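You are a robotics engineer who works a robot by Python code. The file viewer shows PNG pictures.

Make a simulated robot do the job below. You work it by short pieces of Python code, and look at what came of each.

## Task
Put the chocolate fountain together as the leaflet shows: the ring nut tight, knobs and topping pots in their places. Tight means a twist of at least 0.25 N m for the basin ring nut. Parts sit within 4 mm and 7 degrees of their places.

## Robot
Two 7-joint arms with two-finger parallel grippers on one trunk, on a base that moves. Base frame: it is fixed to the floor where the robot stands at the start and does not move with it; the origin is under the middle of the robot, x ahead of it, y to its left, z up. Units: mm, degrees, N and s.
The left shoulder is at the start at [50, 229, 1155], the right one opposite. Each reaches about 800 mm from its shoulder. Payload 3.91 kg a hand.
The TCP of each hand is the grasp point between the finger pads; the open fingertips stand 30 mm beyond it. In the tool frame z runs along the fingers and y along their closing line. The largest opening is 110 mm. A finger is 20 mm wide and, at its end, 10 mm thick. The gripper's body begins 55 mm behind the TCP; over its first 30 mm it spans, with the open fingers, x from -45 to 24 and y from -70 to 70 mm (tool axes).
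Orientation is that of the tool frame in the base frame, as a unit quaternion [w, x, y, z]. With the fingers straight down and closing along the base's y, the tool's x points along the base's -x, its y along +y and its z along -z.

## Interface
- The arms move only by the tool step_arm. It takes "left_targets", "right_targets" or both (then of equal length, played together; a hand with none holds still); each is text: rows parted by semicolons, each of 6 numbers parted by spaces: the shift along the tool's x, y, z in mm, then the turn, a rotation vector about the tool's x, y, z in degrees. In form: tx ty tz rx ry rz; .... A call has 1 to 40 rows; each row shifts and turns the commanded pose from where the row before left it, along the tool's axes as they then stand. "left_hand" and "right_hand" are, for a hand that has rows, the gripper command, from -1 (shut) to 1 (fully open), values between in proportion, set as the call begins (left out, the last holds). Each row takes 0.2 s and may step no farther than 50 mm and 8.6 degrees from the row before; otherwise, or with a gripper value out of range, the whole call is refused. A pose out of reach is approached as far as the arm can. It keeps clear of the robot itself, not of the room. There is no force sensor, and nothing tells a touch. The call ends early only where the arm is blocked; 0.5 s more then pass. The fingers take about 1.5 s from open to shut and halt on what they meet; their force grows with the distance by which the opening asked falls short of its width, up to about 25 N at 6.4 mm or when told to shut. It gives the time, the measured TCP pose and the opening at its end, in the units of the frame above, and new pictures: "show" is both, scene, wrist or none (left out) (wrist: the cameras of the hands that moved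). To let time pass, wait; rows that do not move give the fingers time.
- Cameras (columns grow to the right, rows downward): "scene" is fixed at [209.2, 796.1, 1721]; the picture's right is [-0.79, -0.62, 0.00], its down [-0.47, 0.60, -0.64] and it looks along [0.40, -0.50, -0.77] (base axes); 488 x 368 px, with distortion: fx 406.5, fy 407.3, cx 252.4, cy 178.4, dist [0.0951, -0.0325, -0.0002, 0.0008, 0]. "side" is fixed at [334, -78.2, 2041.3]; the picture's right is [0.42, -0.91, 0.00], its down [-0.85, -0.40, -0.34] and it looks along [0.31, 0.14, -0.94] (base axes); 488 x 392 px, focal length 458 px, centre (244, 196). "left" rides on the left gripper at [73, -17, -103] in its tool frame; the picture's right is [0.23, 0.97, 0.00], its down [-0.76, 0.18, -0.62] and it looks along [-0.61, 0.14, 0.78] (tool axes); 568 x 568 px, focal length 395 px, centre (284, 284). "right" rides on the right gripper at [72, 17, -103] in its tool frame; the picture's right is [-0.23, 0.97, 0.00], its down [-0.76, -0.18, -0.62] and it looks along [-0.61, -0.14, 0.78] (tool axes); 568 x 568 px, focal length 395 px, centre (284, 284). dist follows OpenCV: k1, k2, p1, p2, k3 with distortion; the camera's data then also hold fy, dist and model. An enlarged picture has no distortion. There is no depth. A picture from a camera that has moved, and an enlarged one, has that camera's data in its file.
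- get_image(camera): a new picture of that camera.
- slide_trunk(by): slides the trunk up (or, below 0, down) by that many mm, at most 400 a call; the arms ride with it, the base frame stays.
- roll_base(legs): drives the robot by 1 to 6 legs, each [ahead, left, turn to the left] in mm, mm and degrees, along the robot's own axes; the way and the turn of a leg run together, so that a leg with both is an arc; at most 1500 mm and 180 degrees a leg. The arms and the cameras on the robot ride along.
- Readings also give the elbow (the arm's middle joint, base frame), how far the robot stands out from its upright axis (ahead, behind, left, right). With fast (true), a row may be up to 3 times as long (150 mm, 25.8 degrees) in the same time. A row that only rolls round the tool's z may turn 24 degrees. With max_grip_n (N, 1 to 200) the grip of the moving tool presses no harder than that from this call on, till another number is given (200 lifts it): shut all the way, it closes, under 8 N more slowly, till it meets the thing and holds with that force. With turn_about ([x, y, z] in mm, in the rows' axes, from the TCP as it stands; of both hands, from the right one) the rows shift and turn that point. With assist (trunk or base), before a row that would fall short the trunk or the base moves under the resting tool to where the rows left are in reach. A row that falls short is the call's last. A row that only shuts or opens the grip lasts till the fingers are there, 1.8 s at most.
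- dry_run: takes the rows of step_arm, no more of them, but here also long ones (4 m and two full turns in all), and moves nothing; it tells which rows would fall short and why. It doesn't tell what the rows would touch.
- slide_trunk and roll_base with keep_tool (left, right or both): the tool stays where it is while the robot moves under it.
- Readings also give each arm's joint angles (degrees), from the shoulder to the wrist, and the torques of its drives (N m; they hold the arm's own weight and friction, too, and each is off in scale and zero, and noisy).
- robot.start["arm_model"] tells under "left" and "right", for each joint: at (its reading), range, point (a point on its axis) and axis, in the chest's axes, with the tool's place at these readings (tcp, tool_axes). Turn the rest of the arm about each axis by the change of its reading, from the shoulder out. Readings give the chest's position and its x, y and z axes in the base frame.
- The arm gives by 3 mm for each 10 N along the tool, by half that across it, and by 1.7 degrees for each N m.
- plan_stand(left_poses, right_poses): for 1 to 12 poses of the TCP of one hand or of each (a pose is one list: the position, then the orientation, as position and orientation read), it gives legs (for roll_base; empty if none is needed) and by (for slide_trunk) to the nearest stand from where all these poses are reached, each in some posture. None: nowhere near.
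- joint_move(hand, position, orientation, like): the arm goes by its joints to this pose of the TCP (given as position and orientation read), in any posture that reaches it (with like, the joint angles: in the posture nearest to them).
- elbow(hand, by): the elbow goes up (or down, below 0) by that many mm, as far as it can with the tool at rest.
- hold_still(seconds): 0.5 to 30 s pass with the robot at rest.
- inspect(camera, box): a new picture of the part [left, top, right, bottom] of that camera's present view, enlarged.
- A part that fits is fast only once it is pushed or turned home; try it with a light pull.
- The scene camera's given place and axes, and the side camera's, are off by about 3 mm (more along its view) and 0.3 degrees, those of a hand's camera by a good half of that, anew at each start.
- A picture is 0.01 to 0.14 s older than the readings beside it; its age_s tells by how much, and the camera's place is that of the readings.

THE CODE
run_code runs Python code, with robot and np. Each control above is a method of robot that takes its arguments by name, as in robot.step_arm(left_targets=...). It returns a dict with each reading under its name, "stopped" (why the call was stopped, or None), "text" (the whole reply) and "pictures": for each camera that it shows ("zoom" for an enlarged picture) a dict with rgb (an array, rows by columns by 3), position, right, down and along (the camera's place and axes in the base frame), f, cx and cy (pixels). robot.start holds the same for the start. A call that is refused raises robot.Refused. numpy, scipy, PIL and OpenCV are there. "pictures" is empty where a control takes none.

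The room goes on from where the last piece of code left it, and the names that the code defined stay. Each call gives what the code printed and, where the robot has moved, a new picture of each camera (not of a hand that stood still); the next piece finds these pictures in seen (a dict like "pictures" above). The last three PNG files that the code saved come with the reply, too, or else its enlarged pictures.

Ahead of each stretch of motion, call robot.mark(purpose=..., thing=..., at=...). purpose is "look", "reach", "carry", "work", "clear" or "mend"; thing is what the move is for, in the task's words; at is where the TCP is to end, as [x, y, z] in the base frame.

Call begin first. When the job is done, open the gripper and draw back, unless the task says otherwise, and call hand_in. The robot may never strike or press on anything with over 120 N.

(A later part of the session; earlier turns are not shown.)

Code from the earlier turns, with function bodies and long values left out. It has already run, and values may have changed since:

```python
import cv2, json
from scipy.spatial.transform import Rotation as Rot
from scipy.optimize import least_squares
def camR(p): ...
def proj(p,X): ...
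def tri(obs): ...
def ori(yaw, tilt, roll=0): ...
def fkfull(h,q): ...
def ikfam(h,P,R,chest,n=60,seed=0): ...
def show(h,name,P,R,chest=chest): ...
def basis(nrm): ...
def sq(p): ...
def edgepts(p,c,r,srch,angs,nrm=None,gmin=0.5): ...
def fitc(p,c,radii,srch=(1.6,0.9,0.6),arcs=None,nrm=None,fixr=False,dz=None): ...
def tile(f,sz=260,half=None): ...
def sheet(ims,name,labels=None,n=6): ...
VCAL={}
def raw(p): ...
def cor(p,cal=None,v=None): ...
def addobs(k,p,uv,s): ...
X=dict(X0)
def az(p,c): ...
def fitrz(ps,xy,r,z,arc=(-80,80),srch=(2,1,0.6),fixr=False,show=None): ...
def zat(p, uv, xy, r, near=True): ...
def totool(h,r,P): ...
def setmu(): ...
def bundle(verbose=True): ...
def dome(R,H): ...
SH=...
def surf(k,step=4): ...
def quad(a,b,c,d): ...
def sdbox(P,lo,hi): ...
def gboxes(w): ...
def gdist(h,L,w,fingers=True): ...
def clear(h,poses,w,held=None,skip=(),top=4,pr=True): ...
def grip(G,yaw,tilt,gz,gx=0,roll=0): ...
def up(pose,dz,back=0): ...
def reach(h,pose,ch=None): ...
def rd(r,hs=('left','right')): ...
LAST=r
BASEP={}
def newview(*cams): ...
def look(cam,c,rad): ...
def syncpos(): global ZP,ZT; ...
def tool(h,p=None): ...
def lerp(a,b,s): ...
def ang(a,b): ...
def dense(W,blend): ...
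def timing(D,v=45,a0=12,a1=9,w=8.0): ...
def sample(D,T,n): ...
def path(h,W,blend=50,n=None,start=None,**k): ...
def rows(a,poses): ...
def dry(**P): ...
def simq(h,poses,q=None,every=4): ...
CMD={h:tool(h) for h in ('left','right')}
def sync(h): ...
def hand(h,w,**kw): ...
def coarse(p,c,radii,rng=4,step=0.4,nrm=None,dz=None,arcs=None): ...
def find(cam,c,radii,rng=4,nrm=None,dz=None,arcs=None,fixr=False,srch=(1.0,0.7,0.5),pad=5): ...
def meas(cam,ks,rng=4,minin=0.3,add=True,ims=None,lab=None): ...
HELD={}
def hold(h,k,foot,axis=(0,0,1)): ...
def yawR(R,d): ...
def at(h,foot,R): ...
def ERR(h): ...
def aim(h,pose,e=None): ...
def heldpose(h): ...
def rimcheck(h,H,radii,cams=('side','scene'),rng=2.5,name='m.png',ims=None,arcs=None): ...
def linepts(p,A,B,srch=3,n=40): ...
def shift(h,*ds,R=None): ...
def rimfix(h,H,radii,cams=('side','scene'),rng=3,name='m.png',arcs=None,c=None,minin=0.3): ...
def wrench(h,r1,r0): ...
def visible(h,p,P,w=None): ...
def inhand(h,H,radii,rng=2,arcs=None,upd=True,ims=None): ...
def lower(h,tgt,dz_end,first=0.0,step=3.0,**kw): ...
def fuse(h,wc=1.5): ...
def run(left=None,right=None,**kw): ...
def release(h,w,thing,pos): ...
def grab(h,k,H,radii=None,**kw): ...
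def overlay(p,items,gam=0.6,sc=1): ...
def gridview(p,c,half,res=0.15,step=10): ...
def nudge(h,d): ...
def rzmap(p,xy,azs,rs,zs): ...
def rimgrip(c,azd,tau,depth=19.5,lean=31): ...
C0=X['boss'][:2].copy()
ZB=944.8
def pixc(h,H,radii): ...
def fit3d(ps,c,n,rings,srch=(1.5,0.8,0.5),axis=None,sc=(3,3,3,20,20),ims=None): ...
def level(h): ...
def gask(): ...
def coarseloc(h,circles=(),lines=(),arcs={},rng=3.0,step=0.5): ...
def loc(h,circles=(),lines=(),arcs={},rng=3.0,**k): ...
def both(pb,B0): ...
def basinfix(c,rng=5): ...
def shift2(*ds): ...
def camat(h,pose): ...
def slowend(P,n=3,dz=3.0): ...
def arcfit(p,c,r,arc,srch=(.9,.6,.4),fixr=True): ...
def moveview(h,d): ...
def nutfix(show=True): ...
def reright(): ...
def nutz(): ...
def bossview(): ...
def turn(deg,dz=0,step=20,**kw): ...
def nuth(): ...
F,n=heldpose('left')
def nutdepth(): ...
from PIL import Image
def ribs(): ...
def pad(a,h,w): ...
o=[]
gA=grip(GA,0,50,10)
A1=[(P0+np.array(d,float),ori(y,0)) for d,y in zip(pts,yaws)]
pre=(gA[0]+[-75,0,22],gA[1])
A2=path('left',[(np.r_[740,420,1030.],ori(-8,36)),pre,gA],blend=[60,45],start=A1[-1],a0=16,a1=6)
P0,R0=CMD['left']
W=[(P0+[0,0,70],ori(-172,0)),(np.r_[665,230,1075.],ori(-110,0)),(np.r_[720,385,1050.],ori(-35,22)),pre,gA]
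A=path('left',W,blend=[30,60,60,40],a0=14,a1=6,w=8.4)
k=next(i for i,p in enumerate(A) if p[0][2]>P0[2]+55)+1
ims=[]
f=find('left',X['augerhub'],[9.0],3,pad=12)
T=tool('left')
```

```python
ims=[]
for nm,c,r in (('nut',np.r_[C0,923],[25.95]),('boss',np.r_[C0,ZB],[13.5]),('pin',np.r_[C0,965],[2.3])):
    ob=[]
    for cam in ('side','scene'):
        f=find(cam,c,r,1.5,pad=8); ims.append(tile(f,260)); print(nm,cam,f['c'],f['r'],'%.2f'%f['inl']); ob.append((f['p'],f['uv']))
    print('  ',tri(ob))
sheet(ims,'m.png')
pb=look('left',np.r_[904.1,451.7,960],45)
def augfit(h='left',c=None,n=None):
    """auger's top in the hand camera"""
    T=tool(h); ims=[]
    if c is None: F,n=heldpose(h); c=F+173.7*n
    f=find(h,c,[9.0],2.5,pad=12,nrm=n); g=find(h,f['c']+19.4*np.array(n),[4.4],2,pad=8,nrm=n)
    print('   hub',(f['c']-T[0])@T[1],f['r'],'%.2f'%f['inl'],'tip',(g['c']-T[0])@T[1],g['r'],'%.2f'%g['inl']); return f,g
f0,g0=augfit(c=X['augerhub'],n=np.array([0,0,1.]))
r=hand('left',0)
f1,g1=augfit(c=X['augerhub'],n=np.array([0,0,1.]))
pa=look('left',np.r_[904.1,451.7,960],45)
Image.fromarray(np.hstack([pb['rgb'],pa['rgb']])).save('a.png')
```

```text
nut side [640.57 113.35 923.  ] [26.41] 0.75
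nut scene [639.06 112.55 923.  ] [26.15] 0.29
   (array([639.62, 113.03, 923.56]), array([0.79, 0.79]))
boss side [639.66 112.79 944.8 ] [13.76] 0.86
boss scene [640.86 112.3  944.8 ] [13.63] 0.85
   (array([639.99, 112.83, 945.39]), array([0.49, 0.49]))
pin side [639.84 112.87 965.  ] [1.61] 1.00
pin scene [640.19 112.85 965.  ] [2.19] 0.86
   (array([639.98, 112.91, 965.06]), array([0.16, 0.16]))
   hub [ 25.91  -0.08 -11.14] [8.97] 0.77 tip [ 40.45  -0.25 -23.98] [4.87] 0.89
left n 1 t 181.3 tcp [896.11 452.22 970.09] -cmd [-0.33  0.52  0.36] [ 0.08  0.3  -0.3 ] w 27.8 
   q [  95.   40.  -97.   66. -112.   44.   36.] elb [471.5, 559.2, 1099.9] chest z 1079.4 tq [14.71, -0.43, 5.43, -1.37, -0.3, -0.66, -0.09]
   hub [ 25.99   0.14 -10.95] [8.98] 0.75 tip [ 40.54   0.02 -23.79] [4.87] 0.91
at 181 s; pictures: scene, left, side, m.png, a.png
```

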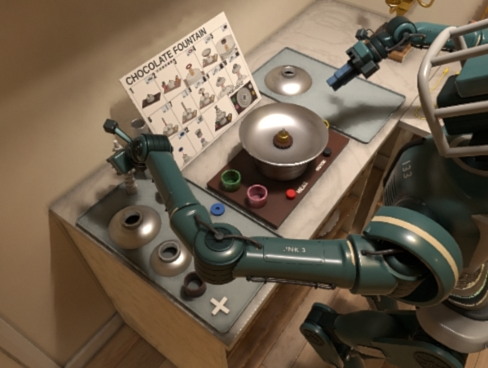

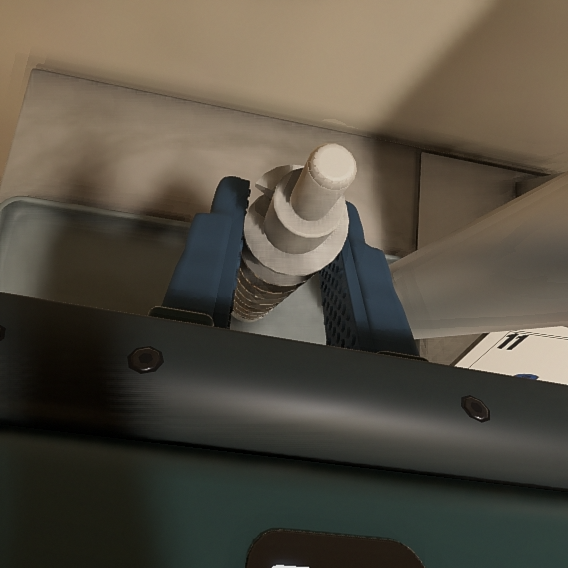

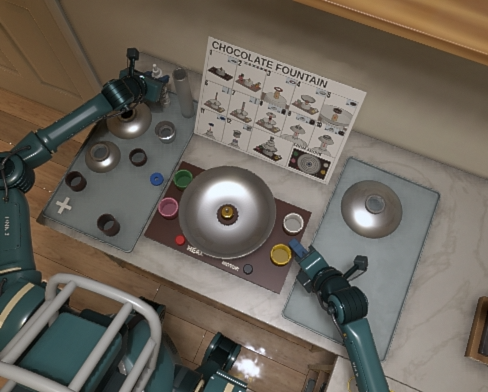

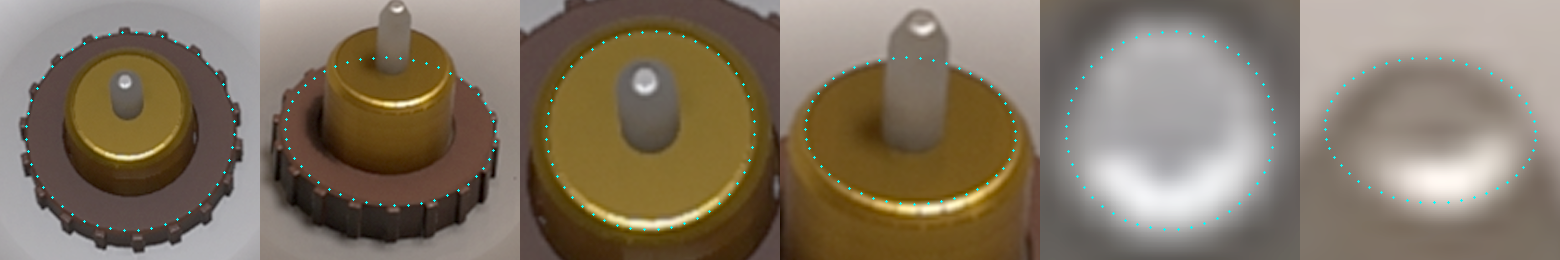

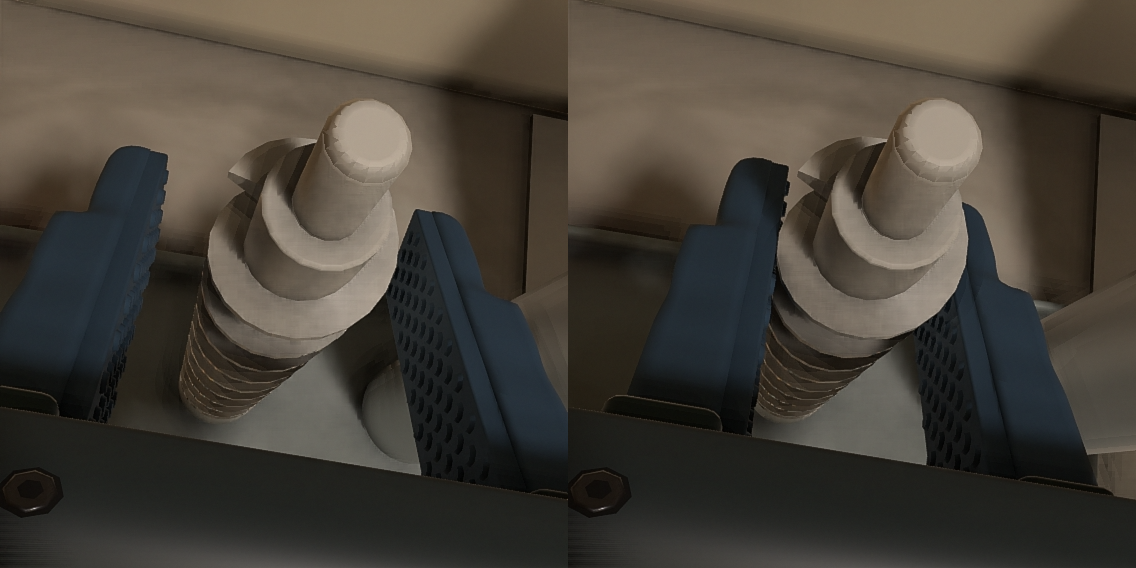

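```python
hold('left','auger',f1['c']-[0,0,173.7]); AUG0=(f1,g1,tool('left'))
SH['auger']=[(15.0,0),(15.0,162),(9,162),(9,174),(5,174),(5,194)]
X['drive']=np.r_[C0,965.0]
Rg=CMD['left'][1]; 
def yawed(R,a): return Rot.from_euler('z',a,degrees=True).as_matrix()@R
def upright(h,yaw):
    """tool orientation, turned by yaw from the present one, in which the held part stands upright"""
    R=yawed(CMD[h][1],yaw); n=R@HELD[h][2]; v=np.cross(n,[0,0,1]); return Rot.from_rotvec(v*np.arcsin(np.linalg.norm(v))/max(np.linalg.norm(v),1e-9)).as_matrix()@R
Rh=yawed(Rg,-45)
W=[up(CMD['left'],75),at('left',[800,400,985],yawed(Rg,-10)),at('left',np.r_[C0,1000],Rh),at('left',np.r_[C0,974],Rh)]
P=path('left',W,blend=[45,90,40],v=42,a0=9,a1=8)
P=P+[at('left',np.r_[C0,z],Rh) for z in (971.5,970)]
print(len(P)); clear('left',P,28,held=HELD['left'],top=6); dry(left=P); q=simq('left',P)
print([np.round(p[0]+p[1]@HELD['left'][1]) for p in P])
```

```text
held ('auger', array([-106.49,    0.38,  101.39]), array([ 0.76, -0.  , -0.65]))
20
  clear left housing 4.9 held@19; tube 24.2 rail@0; tierM 39.2 held@0; basin 42.8 held@11; nut 47.5 held@19; gasket 63.6 held@19
every row is in reach
    0 [  96.   41.  -97.   66. -112.   45.   36.] elb [ 470.  560. 1103.] 
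    4 [ 106.   44.  -94.   74. -106.   56.   33.] elb [ 450.  575. 1142.] 
    8 [114.  49. -90.  98. -99.  64.  36.] elb [ 423.  594. 1168.] 
    12 [116.  39. -86. 107. -95.  63.  41.] elb [ 451.  552. 1191.] 
    16 [115.  31. -85. 110. -97.  59.  44.] elb [ 474.  513. 1197.] 
    19 [114.  31. -86. 111. -98.  59.  45.] elb [ 475.  515. 1193.] 
[array([906., 451., 830.]), array([906., 451., 846.]), array([904., 451., 870.]), array([894., 446., 900.]), array([870., 434., 928.]), array([840., 419., 951.]), array([812., 397., 970.]), array([786., 367., 982.]), array([764., 334., 988.]), array([744., 298., 990.]), array([724., 262., 992.]), array([704., 226., 994.]), array([684., 191., 996.]), array([666., 159., 998.]), array([652., 134., 998.]), array([642., 117., 992.]), array([640., 113., 980.]), array([640., 113., 974.]), array([640., 113., 971.]), array([640., 113., 970.])]
at 181 s; pictures: scene, side
```

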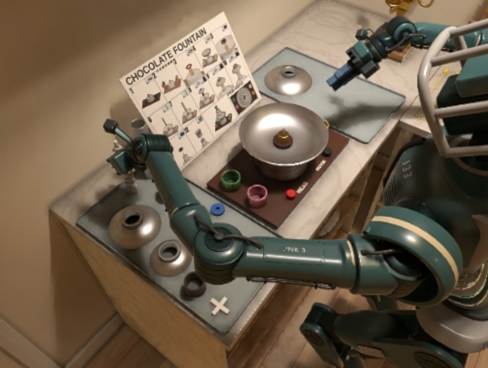

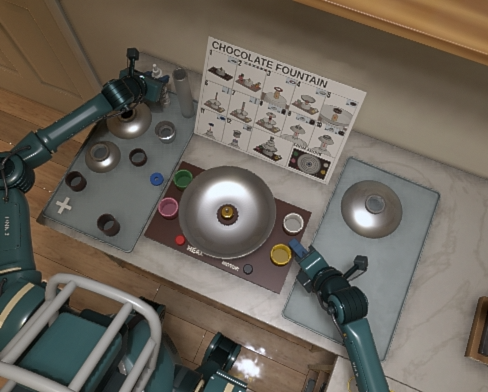

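```python
robot.mark(purpose='carry',thing='auger',at=at('left',np.r_[C0,ZB],Rh)[0].round(0).tolist())
run(left=P)
newview('side','scene'); reright()
f2,g2=augfit()
F,n=heldpose('left'); print('foot by hand pose',F,np.degrees(n[:2]))
o=[]
for cam in ('side','scene','right','left'):
    p=look(cam,np.r_[C0,970],36)
    im=overlay(p,[(F,15),(F+[0,0,22],15),(np.r_[C0,ZB],13.5)],sc=640/p['rgb'].shape[0]); o.append(pad(im,640,860))
Image.fromarray(np.vstack([np.hstack(o[:2]),np.hstack(o[2:])])).save('a.png')
```

```text
left n 20 t 185.8 tcp [ 633.31  121.2  1116.34] -cmd [-0.4   1.27 -0.4 ] [ 0.02  0.26 -0.15] w 27.6 
   q [115.  31. -86. 111. -97.  58.  45.] elb [473.1, 515.8, 1193.9] chest z 1076.5 tq [10.67, 0.3, 5.78, -3.55, -0.51, -0.66, -0.09]
Traceback (most recent call last):
  File "code112", line 3, in <module>
    newview('side','scene'); reright()
                             ~~~~~~~^^
  File "code78", line 14, in reright
    v=VCAL[BASEP['right']['vid']].copy(); b0=cor(BASEP['right']); newview('right'); b=BASEP['right']
      ~~~~^^^^^^^^^^^^^^^^^^^^^^^
KeyError: 'right118'
at 186 s; pictures: scene, left, side
```

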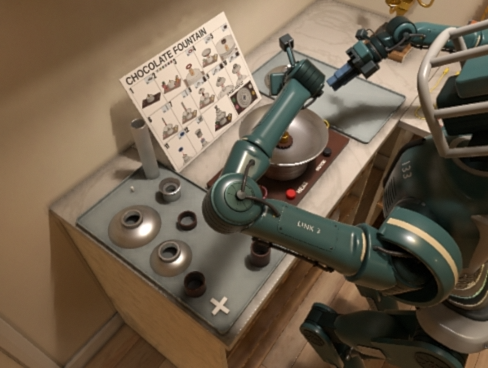

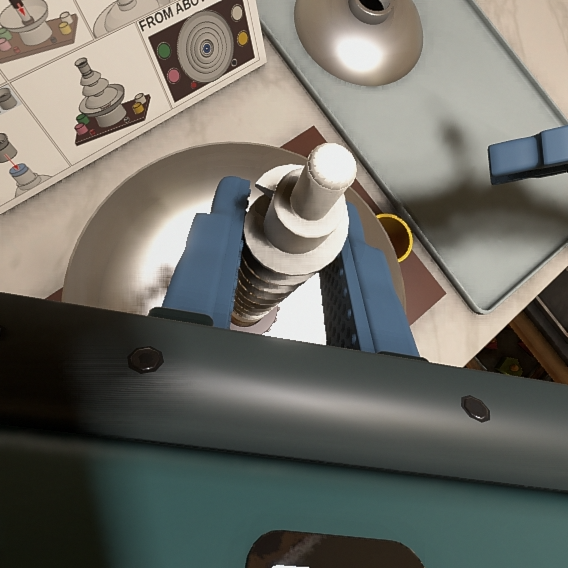

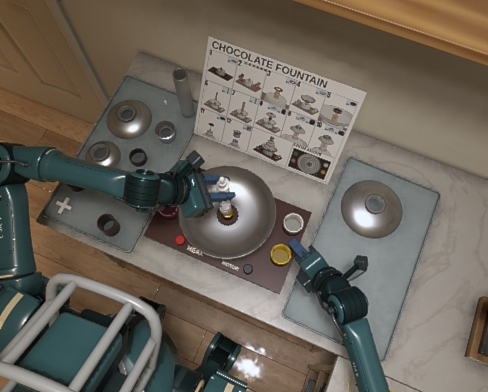

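```python
print([k for k in VCAL if k.startswith('right')][-5:],VCAL[[k for k in VCAL if k.startswith('right')][-1]])
def reright(keys=('basinP','whiteP','yellowP')):
    old=BASEP['right']
    newview('right'); b=BASEP['right']; VCAL[b['vid']]=np.zeros(6)
    if old['vid'] in VCAL:
        b0=cor(old); c=cor(b); d=b0['position']-c['position']
        if np.linalg.norm(d)<3: VCAL[b['vid']]=np.r_[camR(b)@d,0,0,0]
    loc('right',list(keys),['right'],name='b.png',rng=2.5)
reright()
f2,g2=augfit()
F,n=heldpose('left'); print('foot by hand pose',F,np.degrees(n[:2]))
o=[]
for cam in ('side','scene','right','left'):
    p=look(cam,np.r_[C0,970],36)
    im=overlay(p,[(F,15),(F+[0,0,22],15),(np.r_[C0,ZB],13.5)],sc=640/p['rgb'].shape[0]); o.append(pad(im,640,860))
Image.fromarray(np.vstack([np.hstack(o[:2]),np.hstack(o[2:])])).save('a.png')
```

```text
['right81', 'right83', 'right85', 'right88', 'right103'] [ 1.02 -0.56 -1.12 -0.01  0.06 -0.04]
  loc shift [ 0.29 -1.72 -0.21] +- [0.31 0.19 0.29] | basinP:157/0.09/0.13 whiteP:65/-0.19/0.19 whiteP:70/0.09/0.09 yellowP:120/-0.11/0.11 yellowP:120/0.10/0.10 right:108/0.06/0.06
  tcp [ 601.54  -96.44 1019.87] -cmd [ 1.54 -1.44 -0.13]
   hub [ 26.02   0.19 -10.92] [8.97] 0.75 tip [ 40.58   0.02 -23.75] [4.92] 0.93
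foot by hand pose [638.89 114.45 969.57] [0.1  0.24]
at 186 s; pictures: b.png, a.png
```

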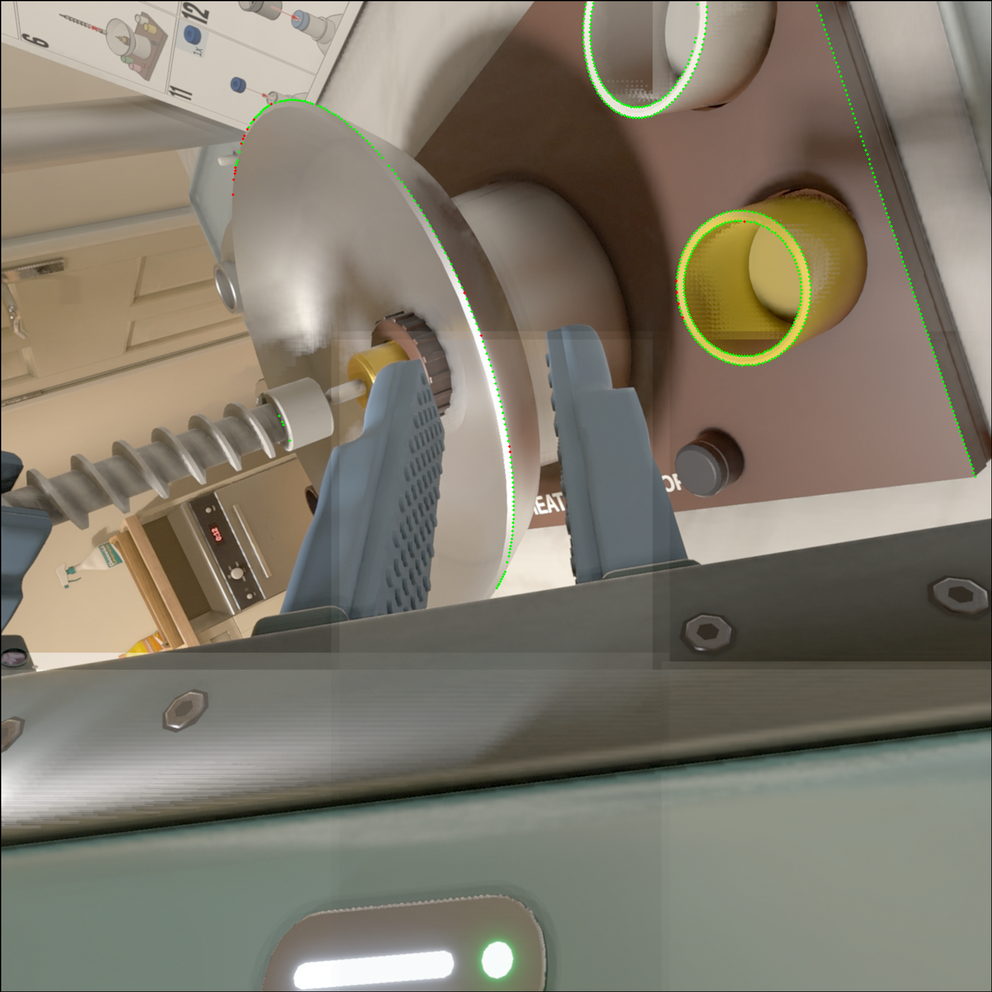

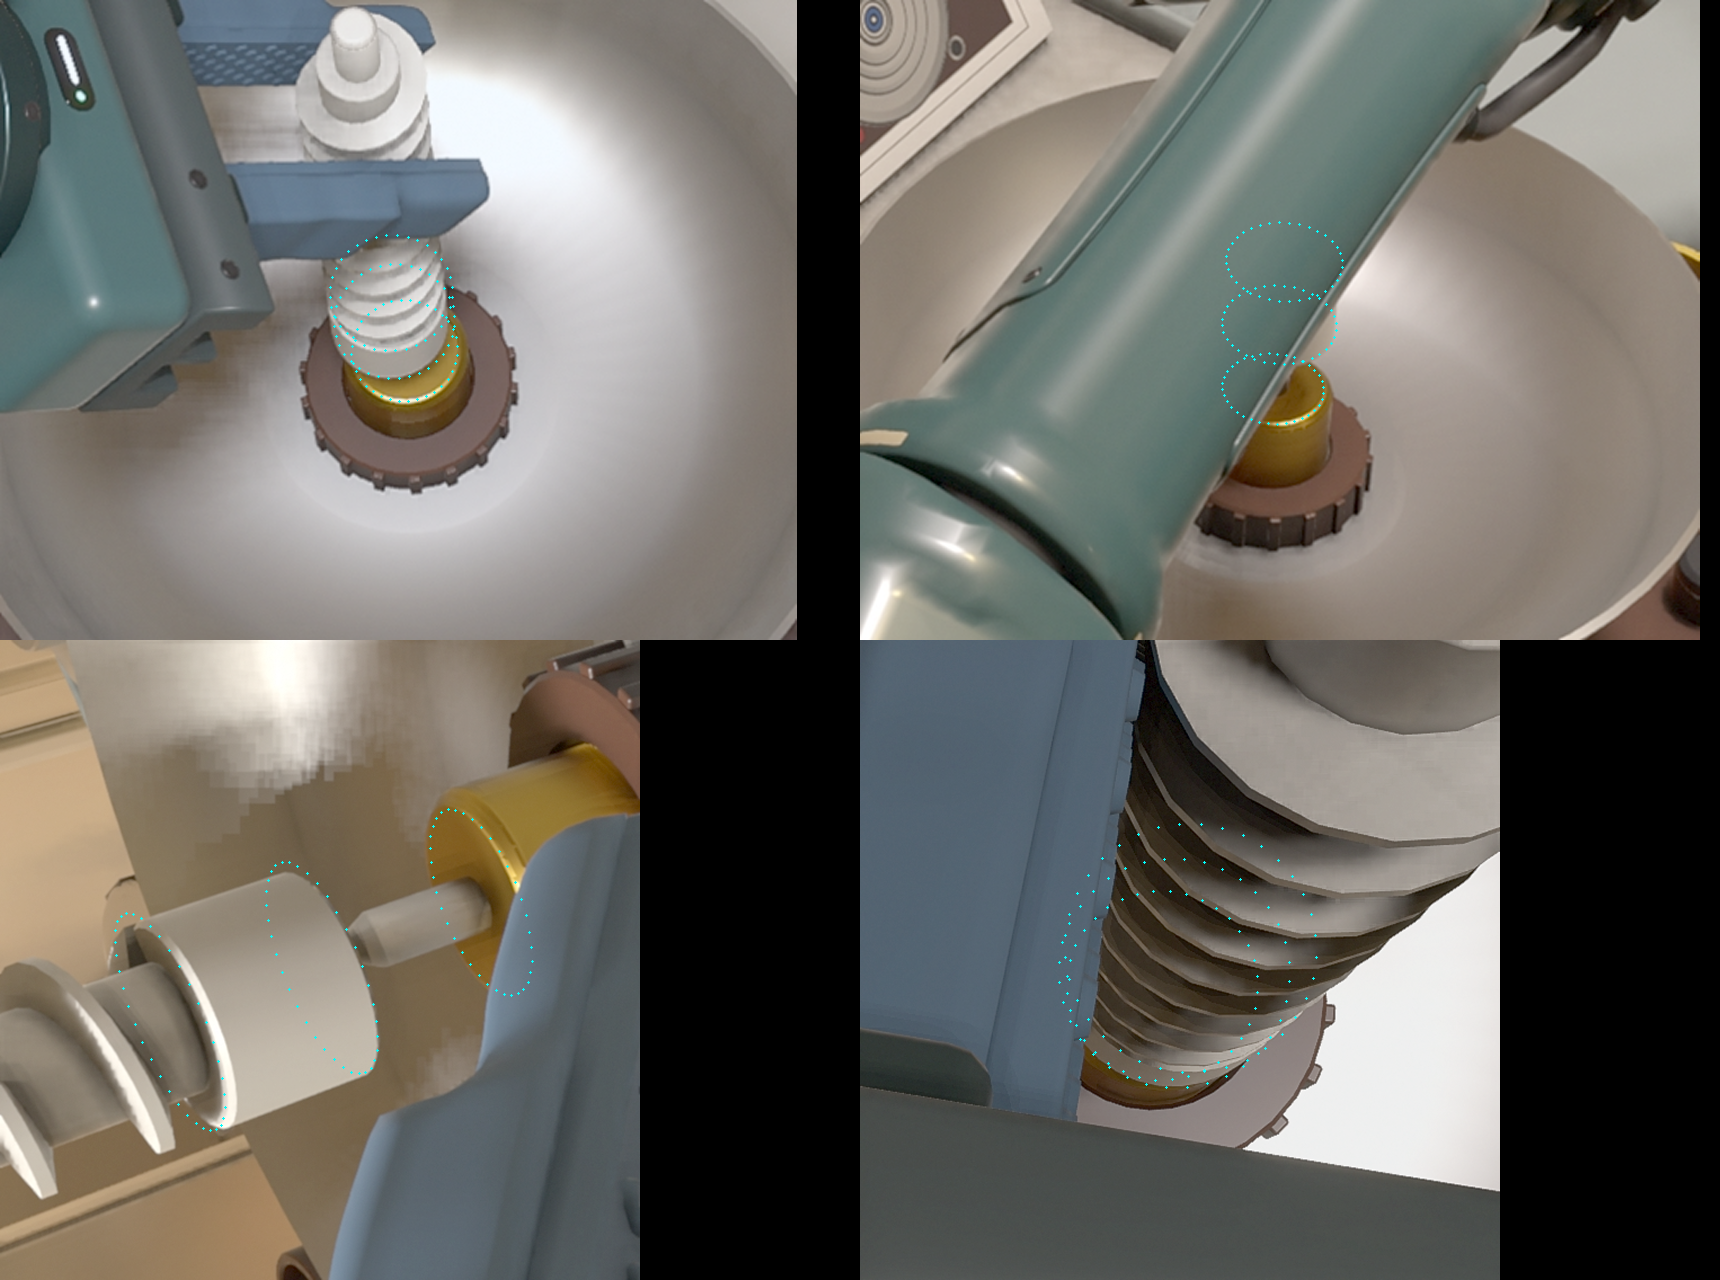

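```python
from scipy.ndimage import map_coordinates, gaussian_filter
def edges3(p,P,U,s,N=41):
    """strongest edge along P+t*U, |t|<=s; gives the points and their strength"""
    if 'sm' not in p: p['sm']=np.stack([gaussian_filter((p['rgb'][...,i]/255.)**0.7,1.0) for i in range(3)])
    t=np.linspace(-s,s,N); Q=P[:,None,:]+t[None,:,None]*U[:,None,:]; uv=proj(p,Q.reshape(-1,3)).reshape(len(P),N,2)-0.5
    ok=(uv[...,0].min(1)>1)&(uv[...,1].min(1)>1)&(uv[...,0].max(1)<p['rgb'].shape[1]-2)&(uv[...,1].max(1)<p['rgb'].shape[0]-2)
    v=np.stack([map_coordinates(c,[uv[...,1],uv[...,0]],order=1,mode='nearest') for c in p['sm']],-1)
    g=np.linalg.norm(np.gradient(v,axis=1),axis=2); i=g[:,1:-1].argmax(1)+1; k=np.arange(len(P))
    a,b,c=g[k,i-1],g[k,i],g[k,i+1]; ok&=(b>=a)&(b>=c)&(i>1)&(i<N-2)
    o=np.clip(0.5*(a-c)/np.minimum(a-2*b+c,-1e-9),-.5,.5); tt=t[i]+o*(t[1]-t[0])
    return (P+tt[:,None]*U)[ok],b[ok]
def cylfit(views,c,n,srch=(2.0,1.0,0.6),sc=(3,3,3,1,1),dr=0.01,ims=None,pr=True):
    """views: list of (picture, features); a feature: ('ring',r,h,(a0,a1)) or ('sil',r,h0,h1[,side])"""
    c0=np.array(c,float); n0=np.array(n,float); B0=basis(n0); x=np.zeros(6)+1e-4
    un=lambda x:(c0+x[:3],Rot.from_rotvec(np.radians(B0[:,:2]@x[3:5])).apply(n0))
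    for s in srch:
        c,n=un(x); B=basis(n); D=[]
        for p,fs in views:
            for f in fs:
                r=f[1]+x[5]; v=(p['position']-c)@B; a0=np.arctan2(v[1],v[0])
                if f[0]=='ring':
                    a=a0+np.radians(np.arange(f[3][0],f[3][1],min(4,150/r))); U=np.c_[np.cos(a),np.sin(a),0*a]@B.T; P=c+f[2]*n+r*U
                    d=P-p['position']; d/=np.linalg.norm(d,axis=1)[:,None]; U=np.cross(np.cross(n,U),d); U/=np.linalg.norm(U,axis=1)[:,None]
                    Q,g=edges3(p,P,U,s); D.append((p,f,Q))
                else:
                    for sg in (f[4:] or (1,-1)):
                        a=a0+sg*np.arccos(r/np.hypot(v[0],v[1])); u=B@[np.cos(a),np.sin(a),0]; hs=np.linspace(f[2],f[3],30)
                        Q,g=edges3(p,c+hs[:,None]*n+r*u,np.tile(u,(30,1)),s); D.append((p,f,Q))
        def res(x,split=False):
            c,n=un(x); o=[]
            for p,f,Q in D:
                d=Q-p['position']; d/=np.linalg.norm(d,axis=1)[:,None]; r=f[1]+x[5]
                if f[0]=='ring':
                    cc=c+f[2]*n; U=Q-cc; U-=np.outer(U@n,n); U/=np.linalg.norm(U,axis=1)[:,None]; m=np.cross(np.cross(n,U),d); m/=np.linalg.norm(m,axis=1)[:,None]
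                    o.append(((Q-cc-r*U)*m).sum(1))
                else:
                    m=np.cross(d,n); m/=np.linalg.norm(m,axis=1)[:,None]; o.append(np.abs(((Q-c)*m).sum(1))-r)
            if split: return o
            k=max(0.12,s/5)
            return np.r_[np.concatenate([np.sign(e)*np.sqrt(np.log1p((e/k)**2))*k/0.15*np.sqrt(6/max(len(e),20)) for e in o]),x/np.r_[sc,dr]]
        so=least_squares(res,x); x=so.x
    c,n=un(x); sd=np.sqrt(np.diag(np.linalg.inv(so.jac.T@so.jac)))
    if pr: print('   cyl',c,'tilt',np.degrees(n[:2]),'dr %.2f'%x[5],'sd',sd[:5],'|',' '.join('%d/%.2f/%.2f'%(len(e),np.median(e),np.median(np.abs(e))) for e in res(x,True) if len(e)))
    if ims is not None:
        for p,fs in views:
            k=600/p['rgb'].shape[0]; im=overlay(p,[],sc=k)
            for (q,f,Q),e in zip(D,res(x,True)):
                if q is p:
                    for u,ee in zip(proj(p,Q)*k,e): cv2.circle(im,(int(u[0]),int(u[1])),1,(0,255,0) if abs(ee)<0.3 else (255,0,0),-1)
            ims.append(pad(im,600,800))
    return c,n
def grid(ims,name,nc=2):
    ims=list(ims)+[np.zeros_like(ims[0])]*(-len(ims)%nc); Image.fromarray(np.vstack([np.hstack(ims[i:i+nc]) for i in range(0,len(ims),nc)])).save(name)
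pS=look('side',np.r_[C0,970],36); pR=look('right',np.r_[C0,965],42); ims=[]
cb,_=cylfit([(pS,[('ring',13.5,0,(-60,60)),('ring',25.95,-21.8,(-100,100))]),(pR,[('sil',4,4,14),('sil',15.5,-16,-4,1),('ring',13.5,0,(60,170))])],np.r_[C0,ZB],[0,0,1],sc=(3,3,3,.01,.01),srch=(1,.6),ims=ims)
ca,na=cylfit([(pS,[('ring',14.3,0,(-80,80))]),(pR,[('sil',14.3,1,20),('ring',14.3,0,(-80,80))])],F,n,sc=(3,3,3,.2,.2),dr=0.5,srch=(1.5,1,.6),ims=ims)
grid(ims,'a.png')
```

```text
cyl [640.16 112.79 945.31] tilt [-0. -0.] dr 0.00 sd [0.04 0.15 0.14 0.01 0.01] | 8/-0.47/0.47 46/-0.08/0.12 30/-0.00/0.02 30/0.05/0.05 23/0.36/0.36 25/-0.07/0.15
   cyl [638.15 115.53 969.21] tilt [0.08 0.24] dr 0.25 sd [0.05 0.12 0.1  0.2  0.18] | 40/0.01/0.04 30/0.01/0.02 30/0.01/0.01 40/0.01/0.03
at 186 s; pictures: a.png
```

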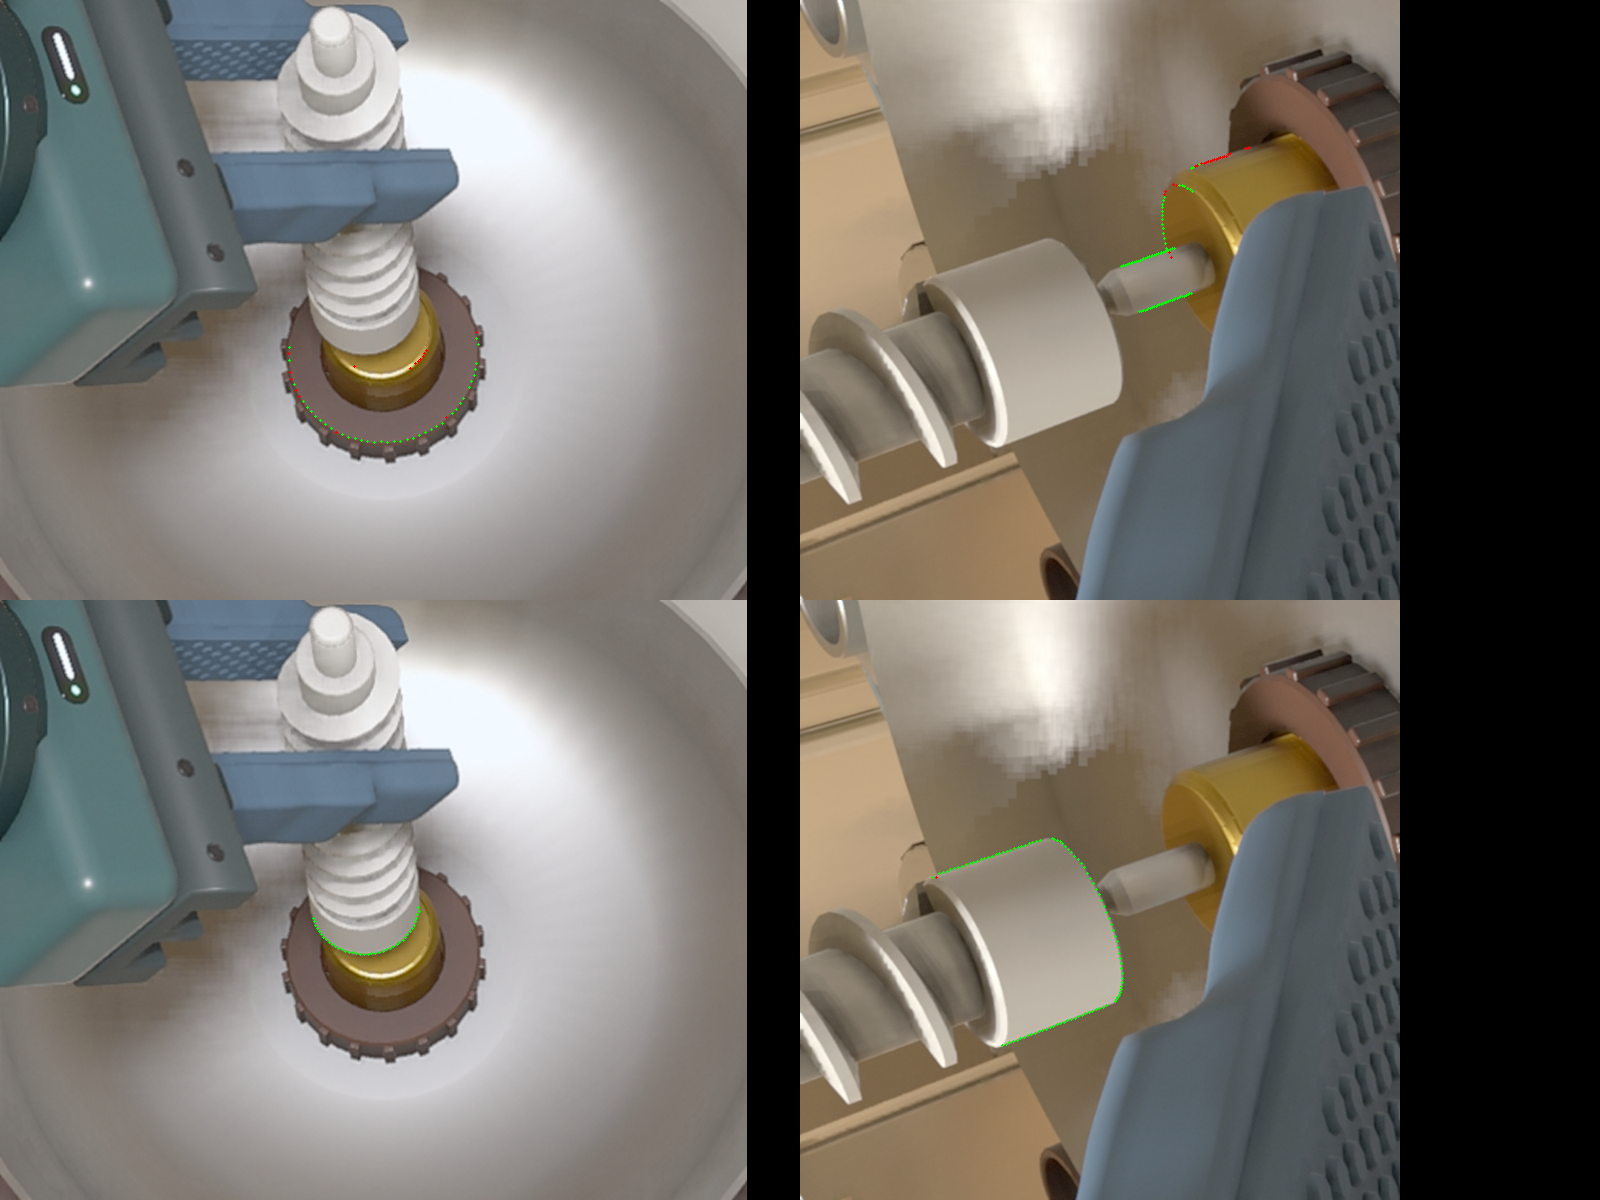

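```python
d=np.r_[640.05-ca[0],112.95-ca[1],0]; r0=LAST
run(left=shift('left',d*0.7,d+[0,0,-1],d+[0,0,-4],d+[0,0,-8],d+[0,0,-12],d+[0,0,-14]))
print(wrench('left',LAST,r0))
def augfoot(c):
    newview('side'); reright(); ims=[]
    pS=look('side',np.r_[C0,970],36); pR=look('right',np.r_[C0,962],42)
    V=[(pS,[('ring',14.55,0,(-80,80))]),(pR,[('sil',14.55,8,20,1),('sil',14.55,14,20,-1),('ring',14.55,0,(20,80)),('ring',14.55,21.5,(-70,70))][:3])]
    o=cylfit(V,c,[0,0,1],sc=(3,3,3,.2,.2),srch=(1.5,1,.6),ims=ims); grid(ims,'a.png'); return o
ca2,_=augfoot(np.r_[C0,955])
f3,g3=augfit()
```

```text
left n 6 t 187.7 tcp [ 634.67  118.42 1102.27] -cmd [-0.94  1.07 -0.47] [ 0.16  0.09 -0.09] w 27.6 
   q [ 113.   30.  -88.  112. -100.   57.   46.] elb [475.0, 514.9, 1185.2] chest z 1076.5 tq [11.62, -0.29, 6.19, -3.41, -0.75, -0.84, -0.03]
[-0.34  0.75 -1.2 ]
  loc shift [ 0.32 -1.62 -0.19] +- [0.31 0.28 0.3 ] | basinP:158/0.15/0.17 whiteP:66/-0.19/0.19 whiteP:70/0.12/0.12 yellowP:119/-0.05/0.05 yellowP:120/0.10/0.10 right:108/0.06/0.06
  tcp [ 601.56  -96.26 1019.86] -cmd [ 1.56 -1.26 -0.14]
   cyl [640.31 112.72 954.85] tilt [ 0.02 -0.  ] dr 0.00 sd [0.06 0.13 0.15 0.2  0.19] | 40/0.00/0.07 30/0.02/0.02 30/0.02/0.02 15/0.05/0.10
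   hub [ 26.03   0.2  -10.9 ] [8.98] 0.75 tip [ 40.66   0.01 -23.65] [4.95] 0.92
at 188 s; pictures: scene, left, side, b.png, a.png
```

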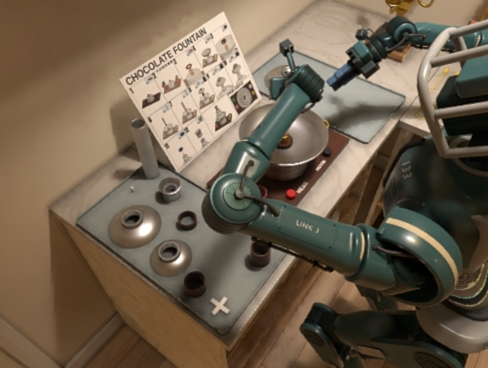

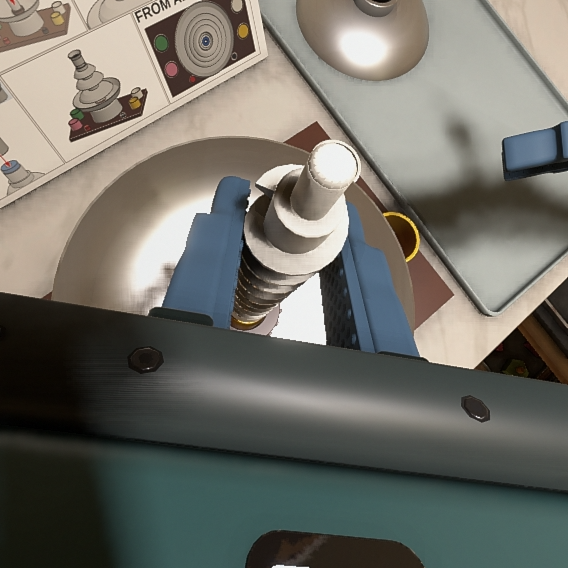

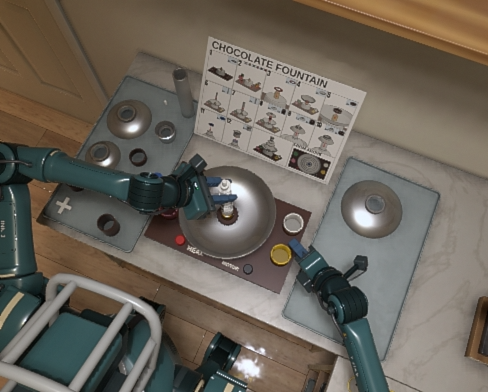

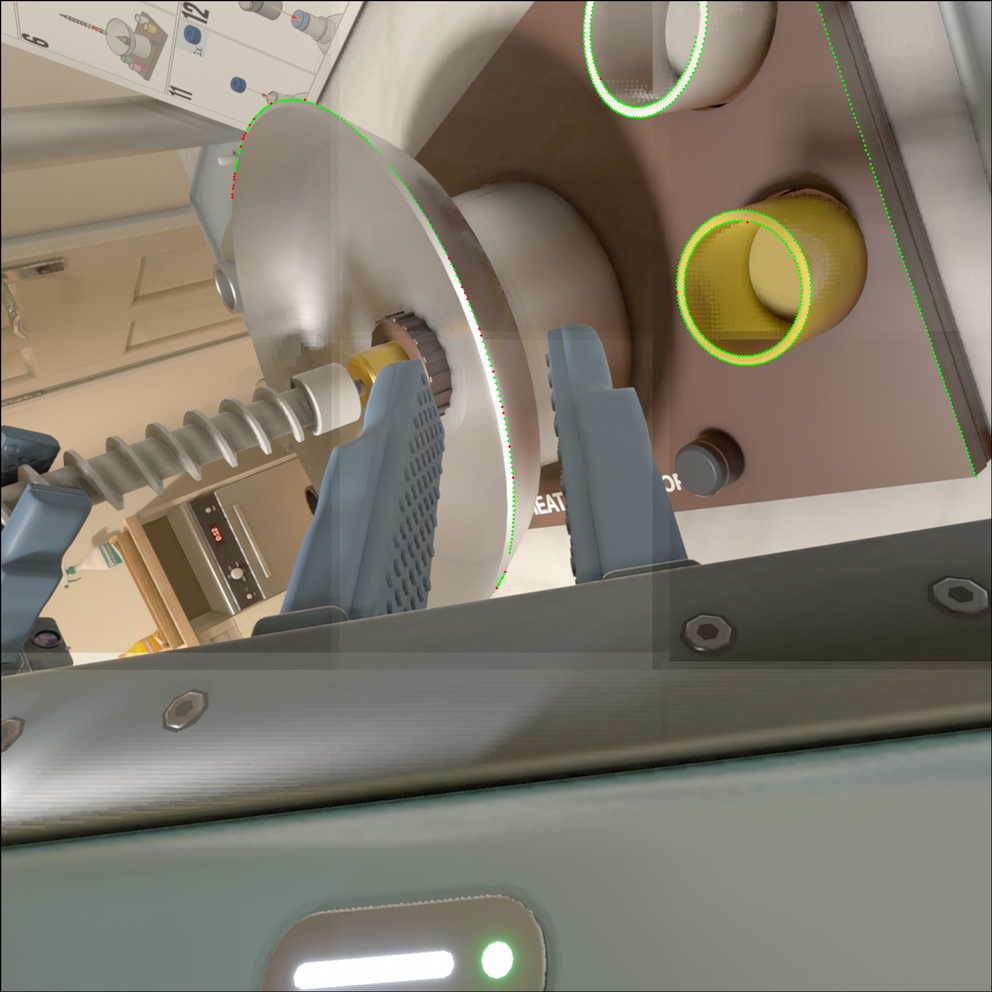

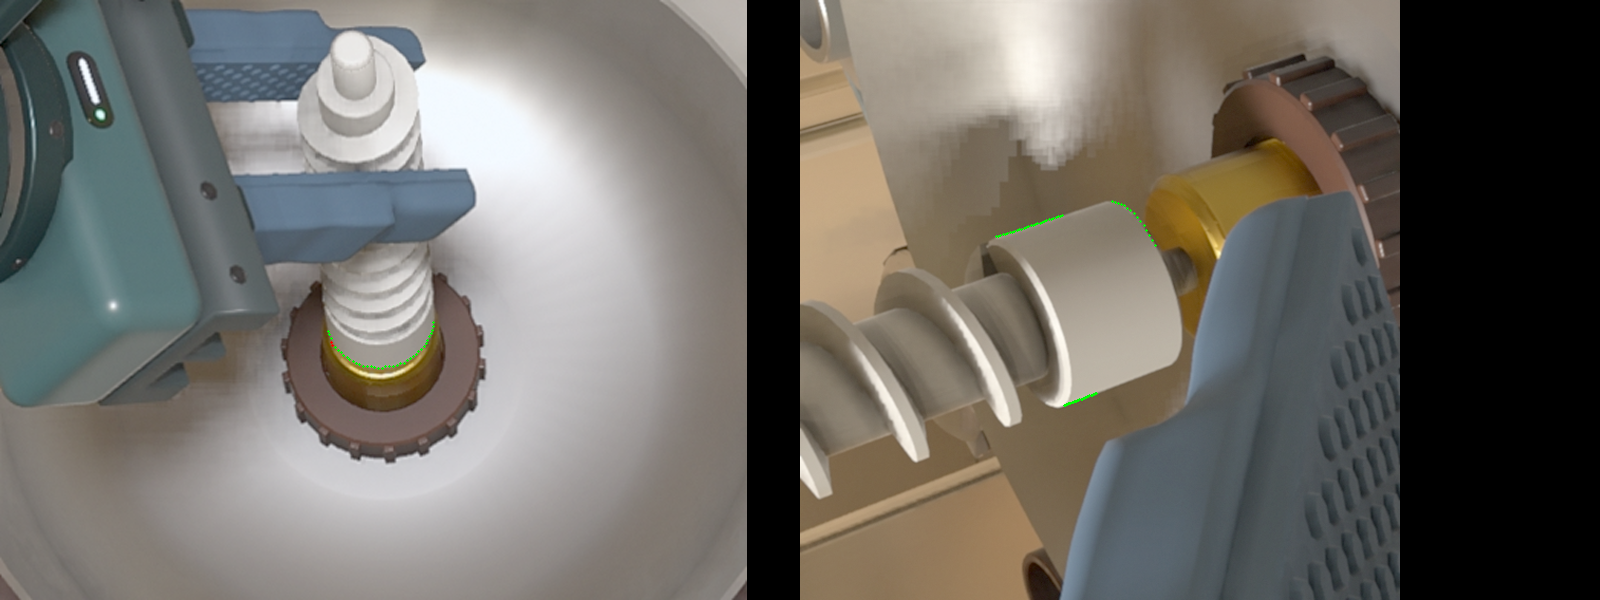

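```python
r0=LAST
run(left=shift('left',[0,0,-3],[0,0,-6.5],[0,0,-9.5],[0,0,-11.2]))
print(wrench('left',LAST,r0))
ca3,_=augfoot(np.r_[C0,945.3])
f3,g3=augfit()
```

```text
left n 4 t 188.7 tcp [ 634.52  118.65 1091.96] -cmd [-1.09  1.3   0.41] [-0.14 -0.03 -0.06] w 27.6 
   q [ 112.   31.  -88.  113. -102.   56.   47.] elb [478.8, 515.6, 1180.7] chest z 1076.5 tq [9.48, 0.35, 4.89, -2.45, -0.49, -0.56, 0.01]
[ 0.2 -0.2  3.3]
  loc shift [ 0.36 -1.5  -0.39] +- [0.29 0.16 0.32] | basinP:170/0.14/0.16 whiteP:64/-0.19/0.19 whiteP:70/0.05/0.05 yellowP:119/-0.12/0.12 yellowP:120/0.06/0.09 right:108/0.07/0.07
  tcp [ 601.53  -96.26 1019.73] -cmd [ 1.53 -1.26 -0.27]
   cyl [640.39 112.74 945.97] tilt [0.05 0.  ] dr 0.00 sd [0.06 0.14 0.13 0.2  0.19] | 39/-0.13/0.13 30/0.03/0.03 30/-0.01/0.02 15/0.02/0.04
   hub [ 26.17   0.21 -10.74] [8.95] 0.75 tip [ 40.83   0.03 -23.44] [4.91] 0.92
at 189 s; pictures: scene, left, side, b.png, a.png
```

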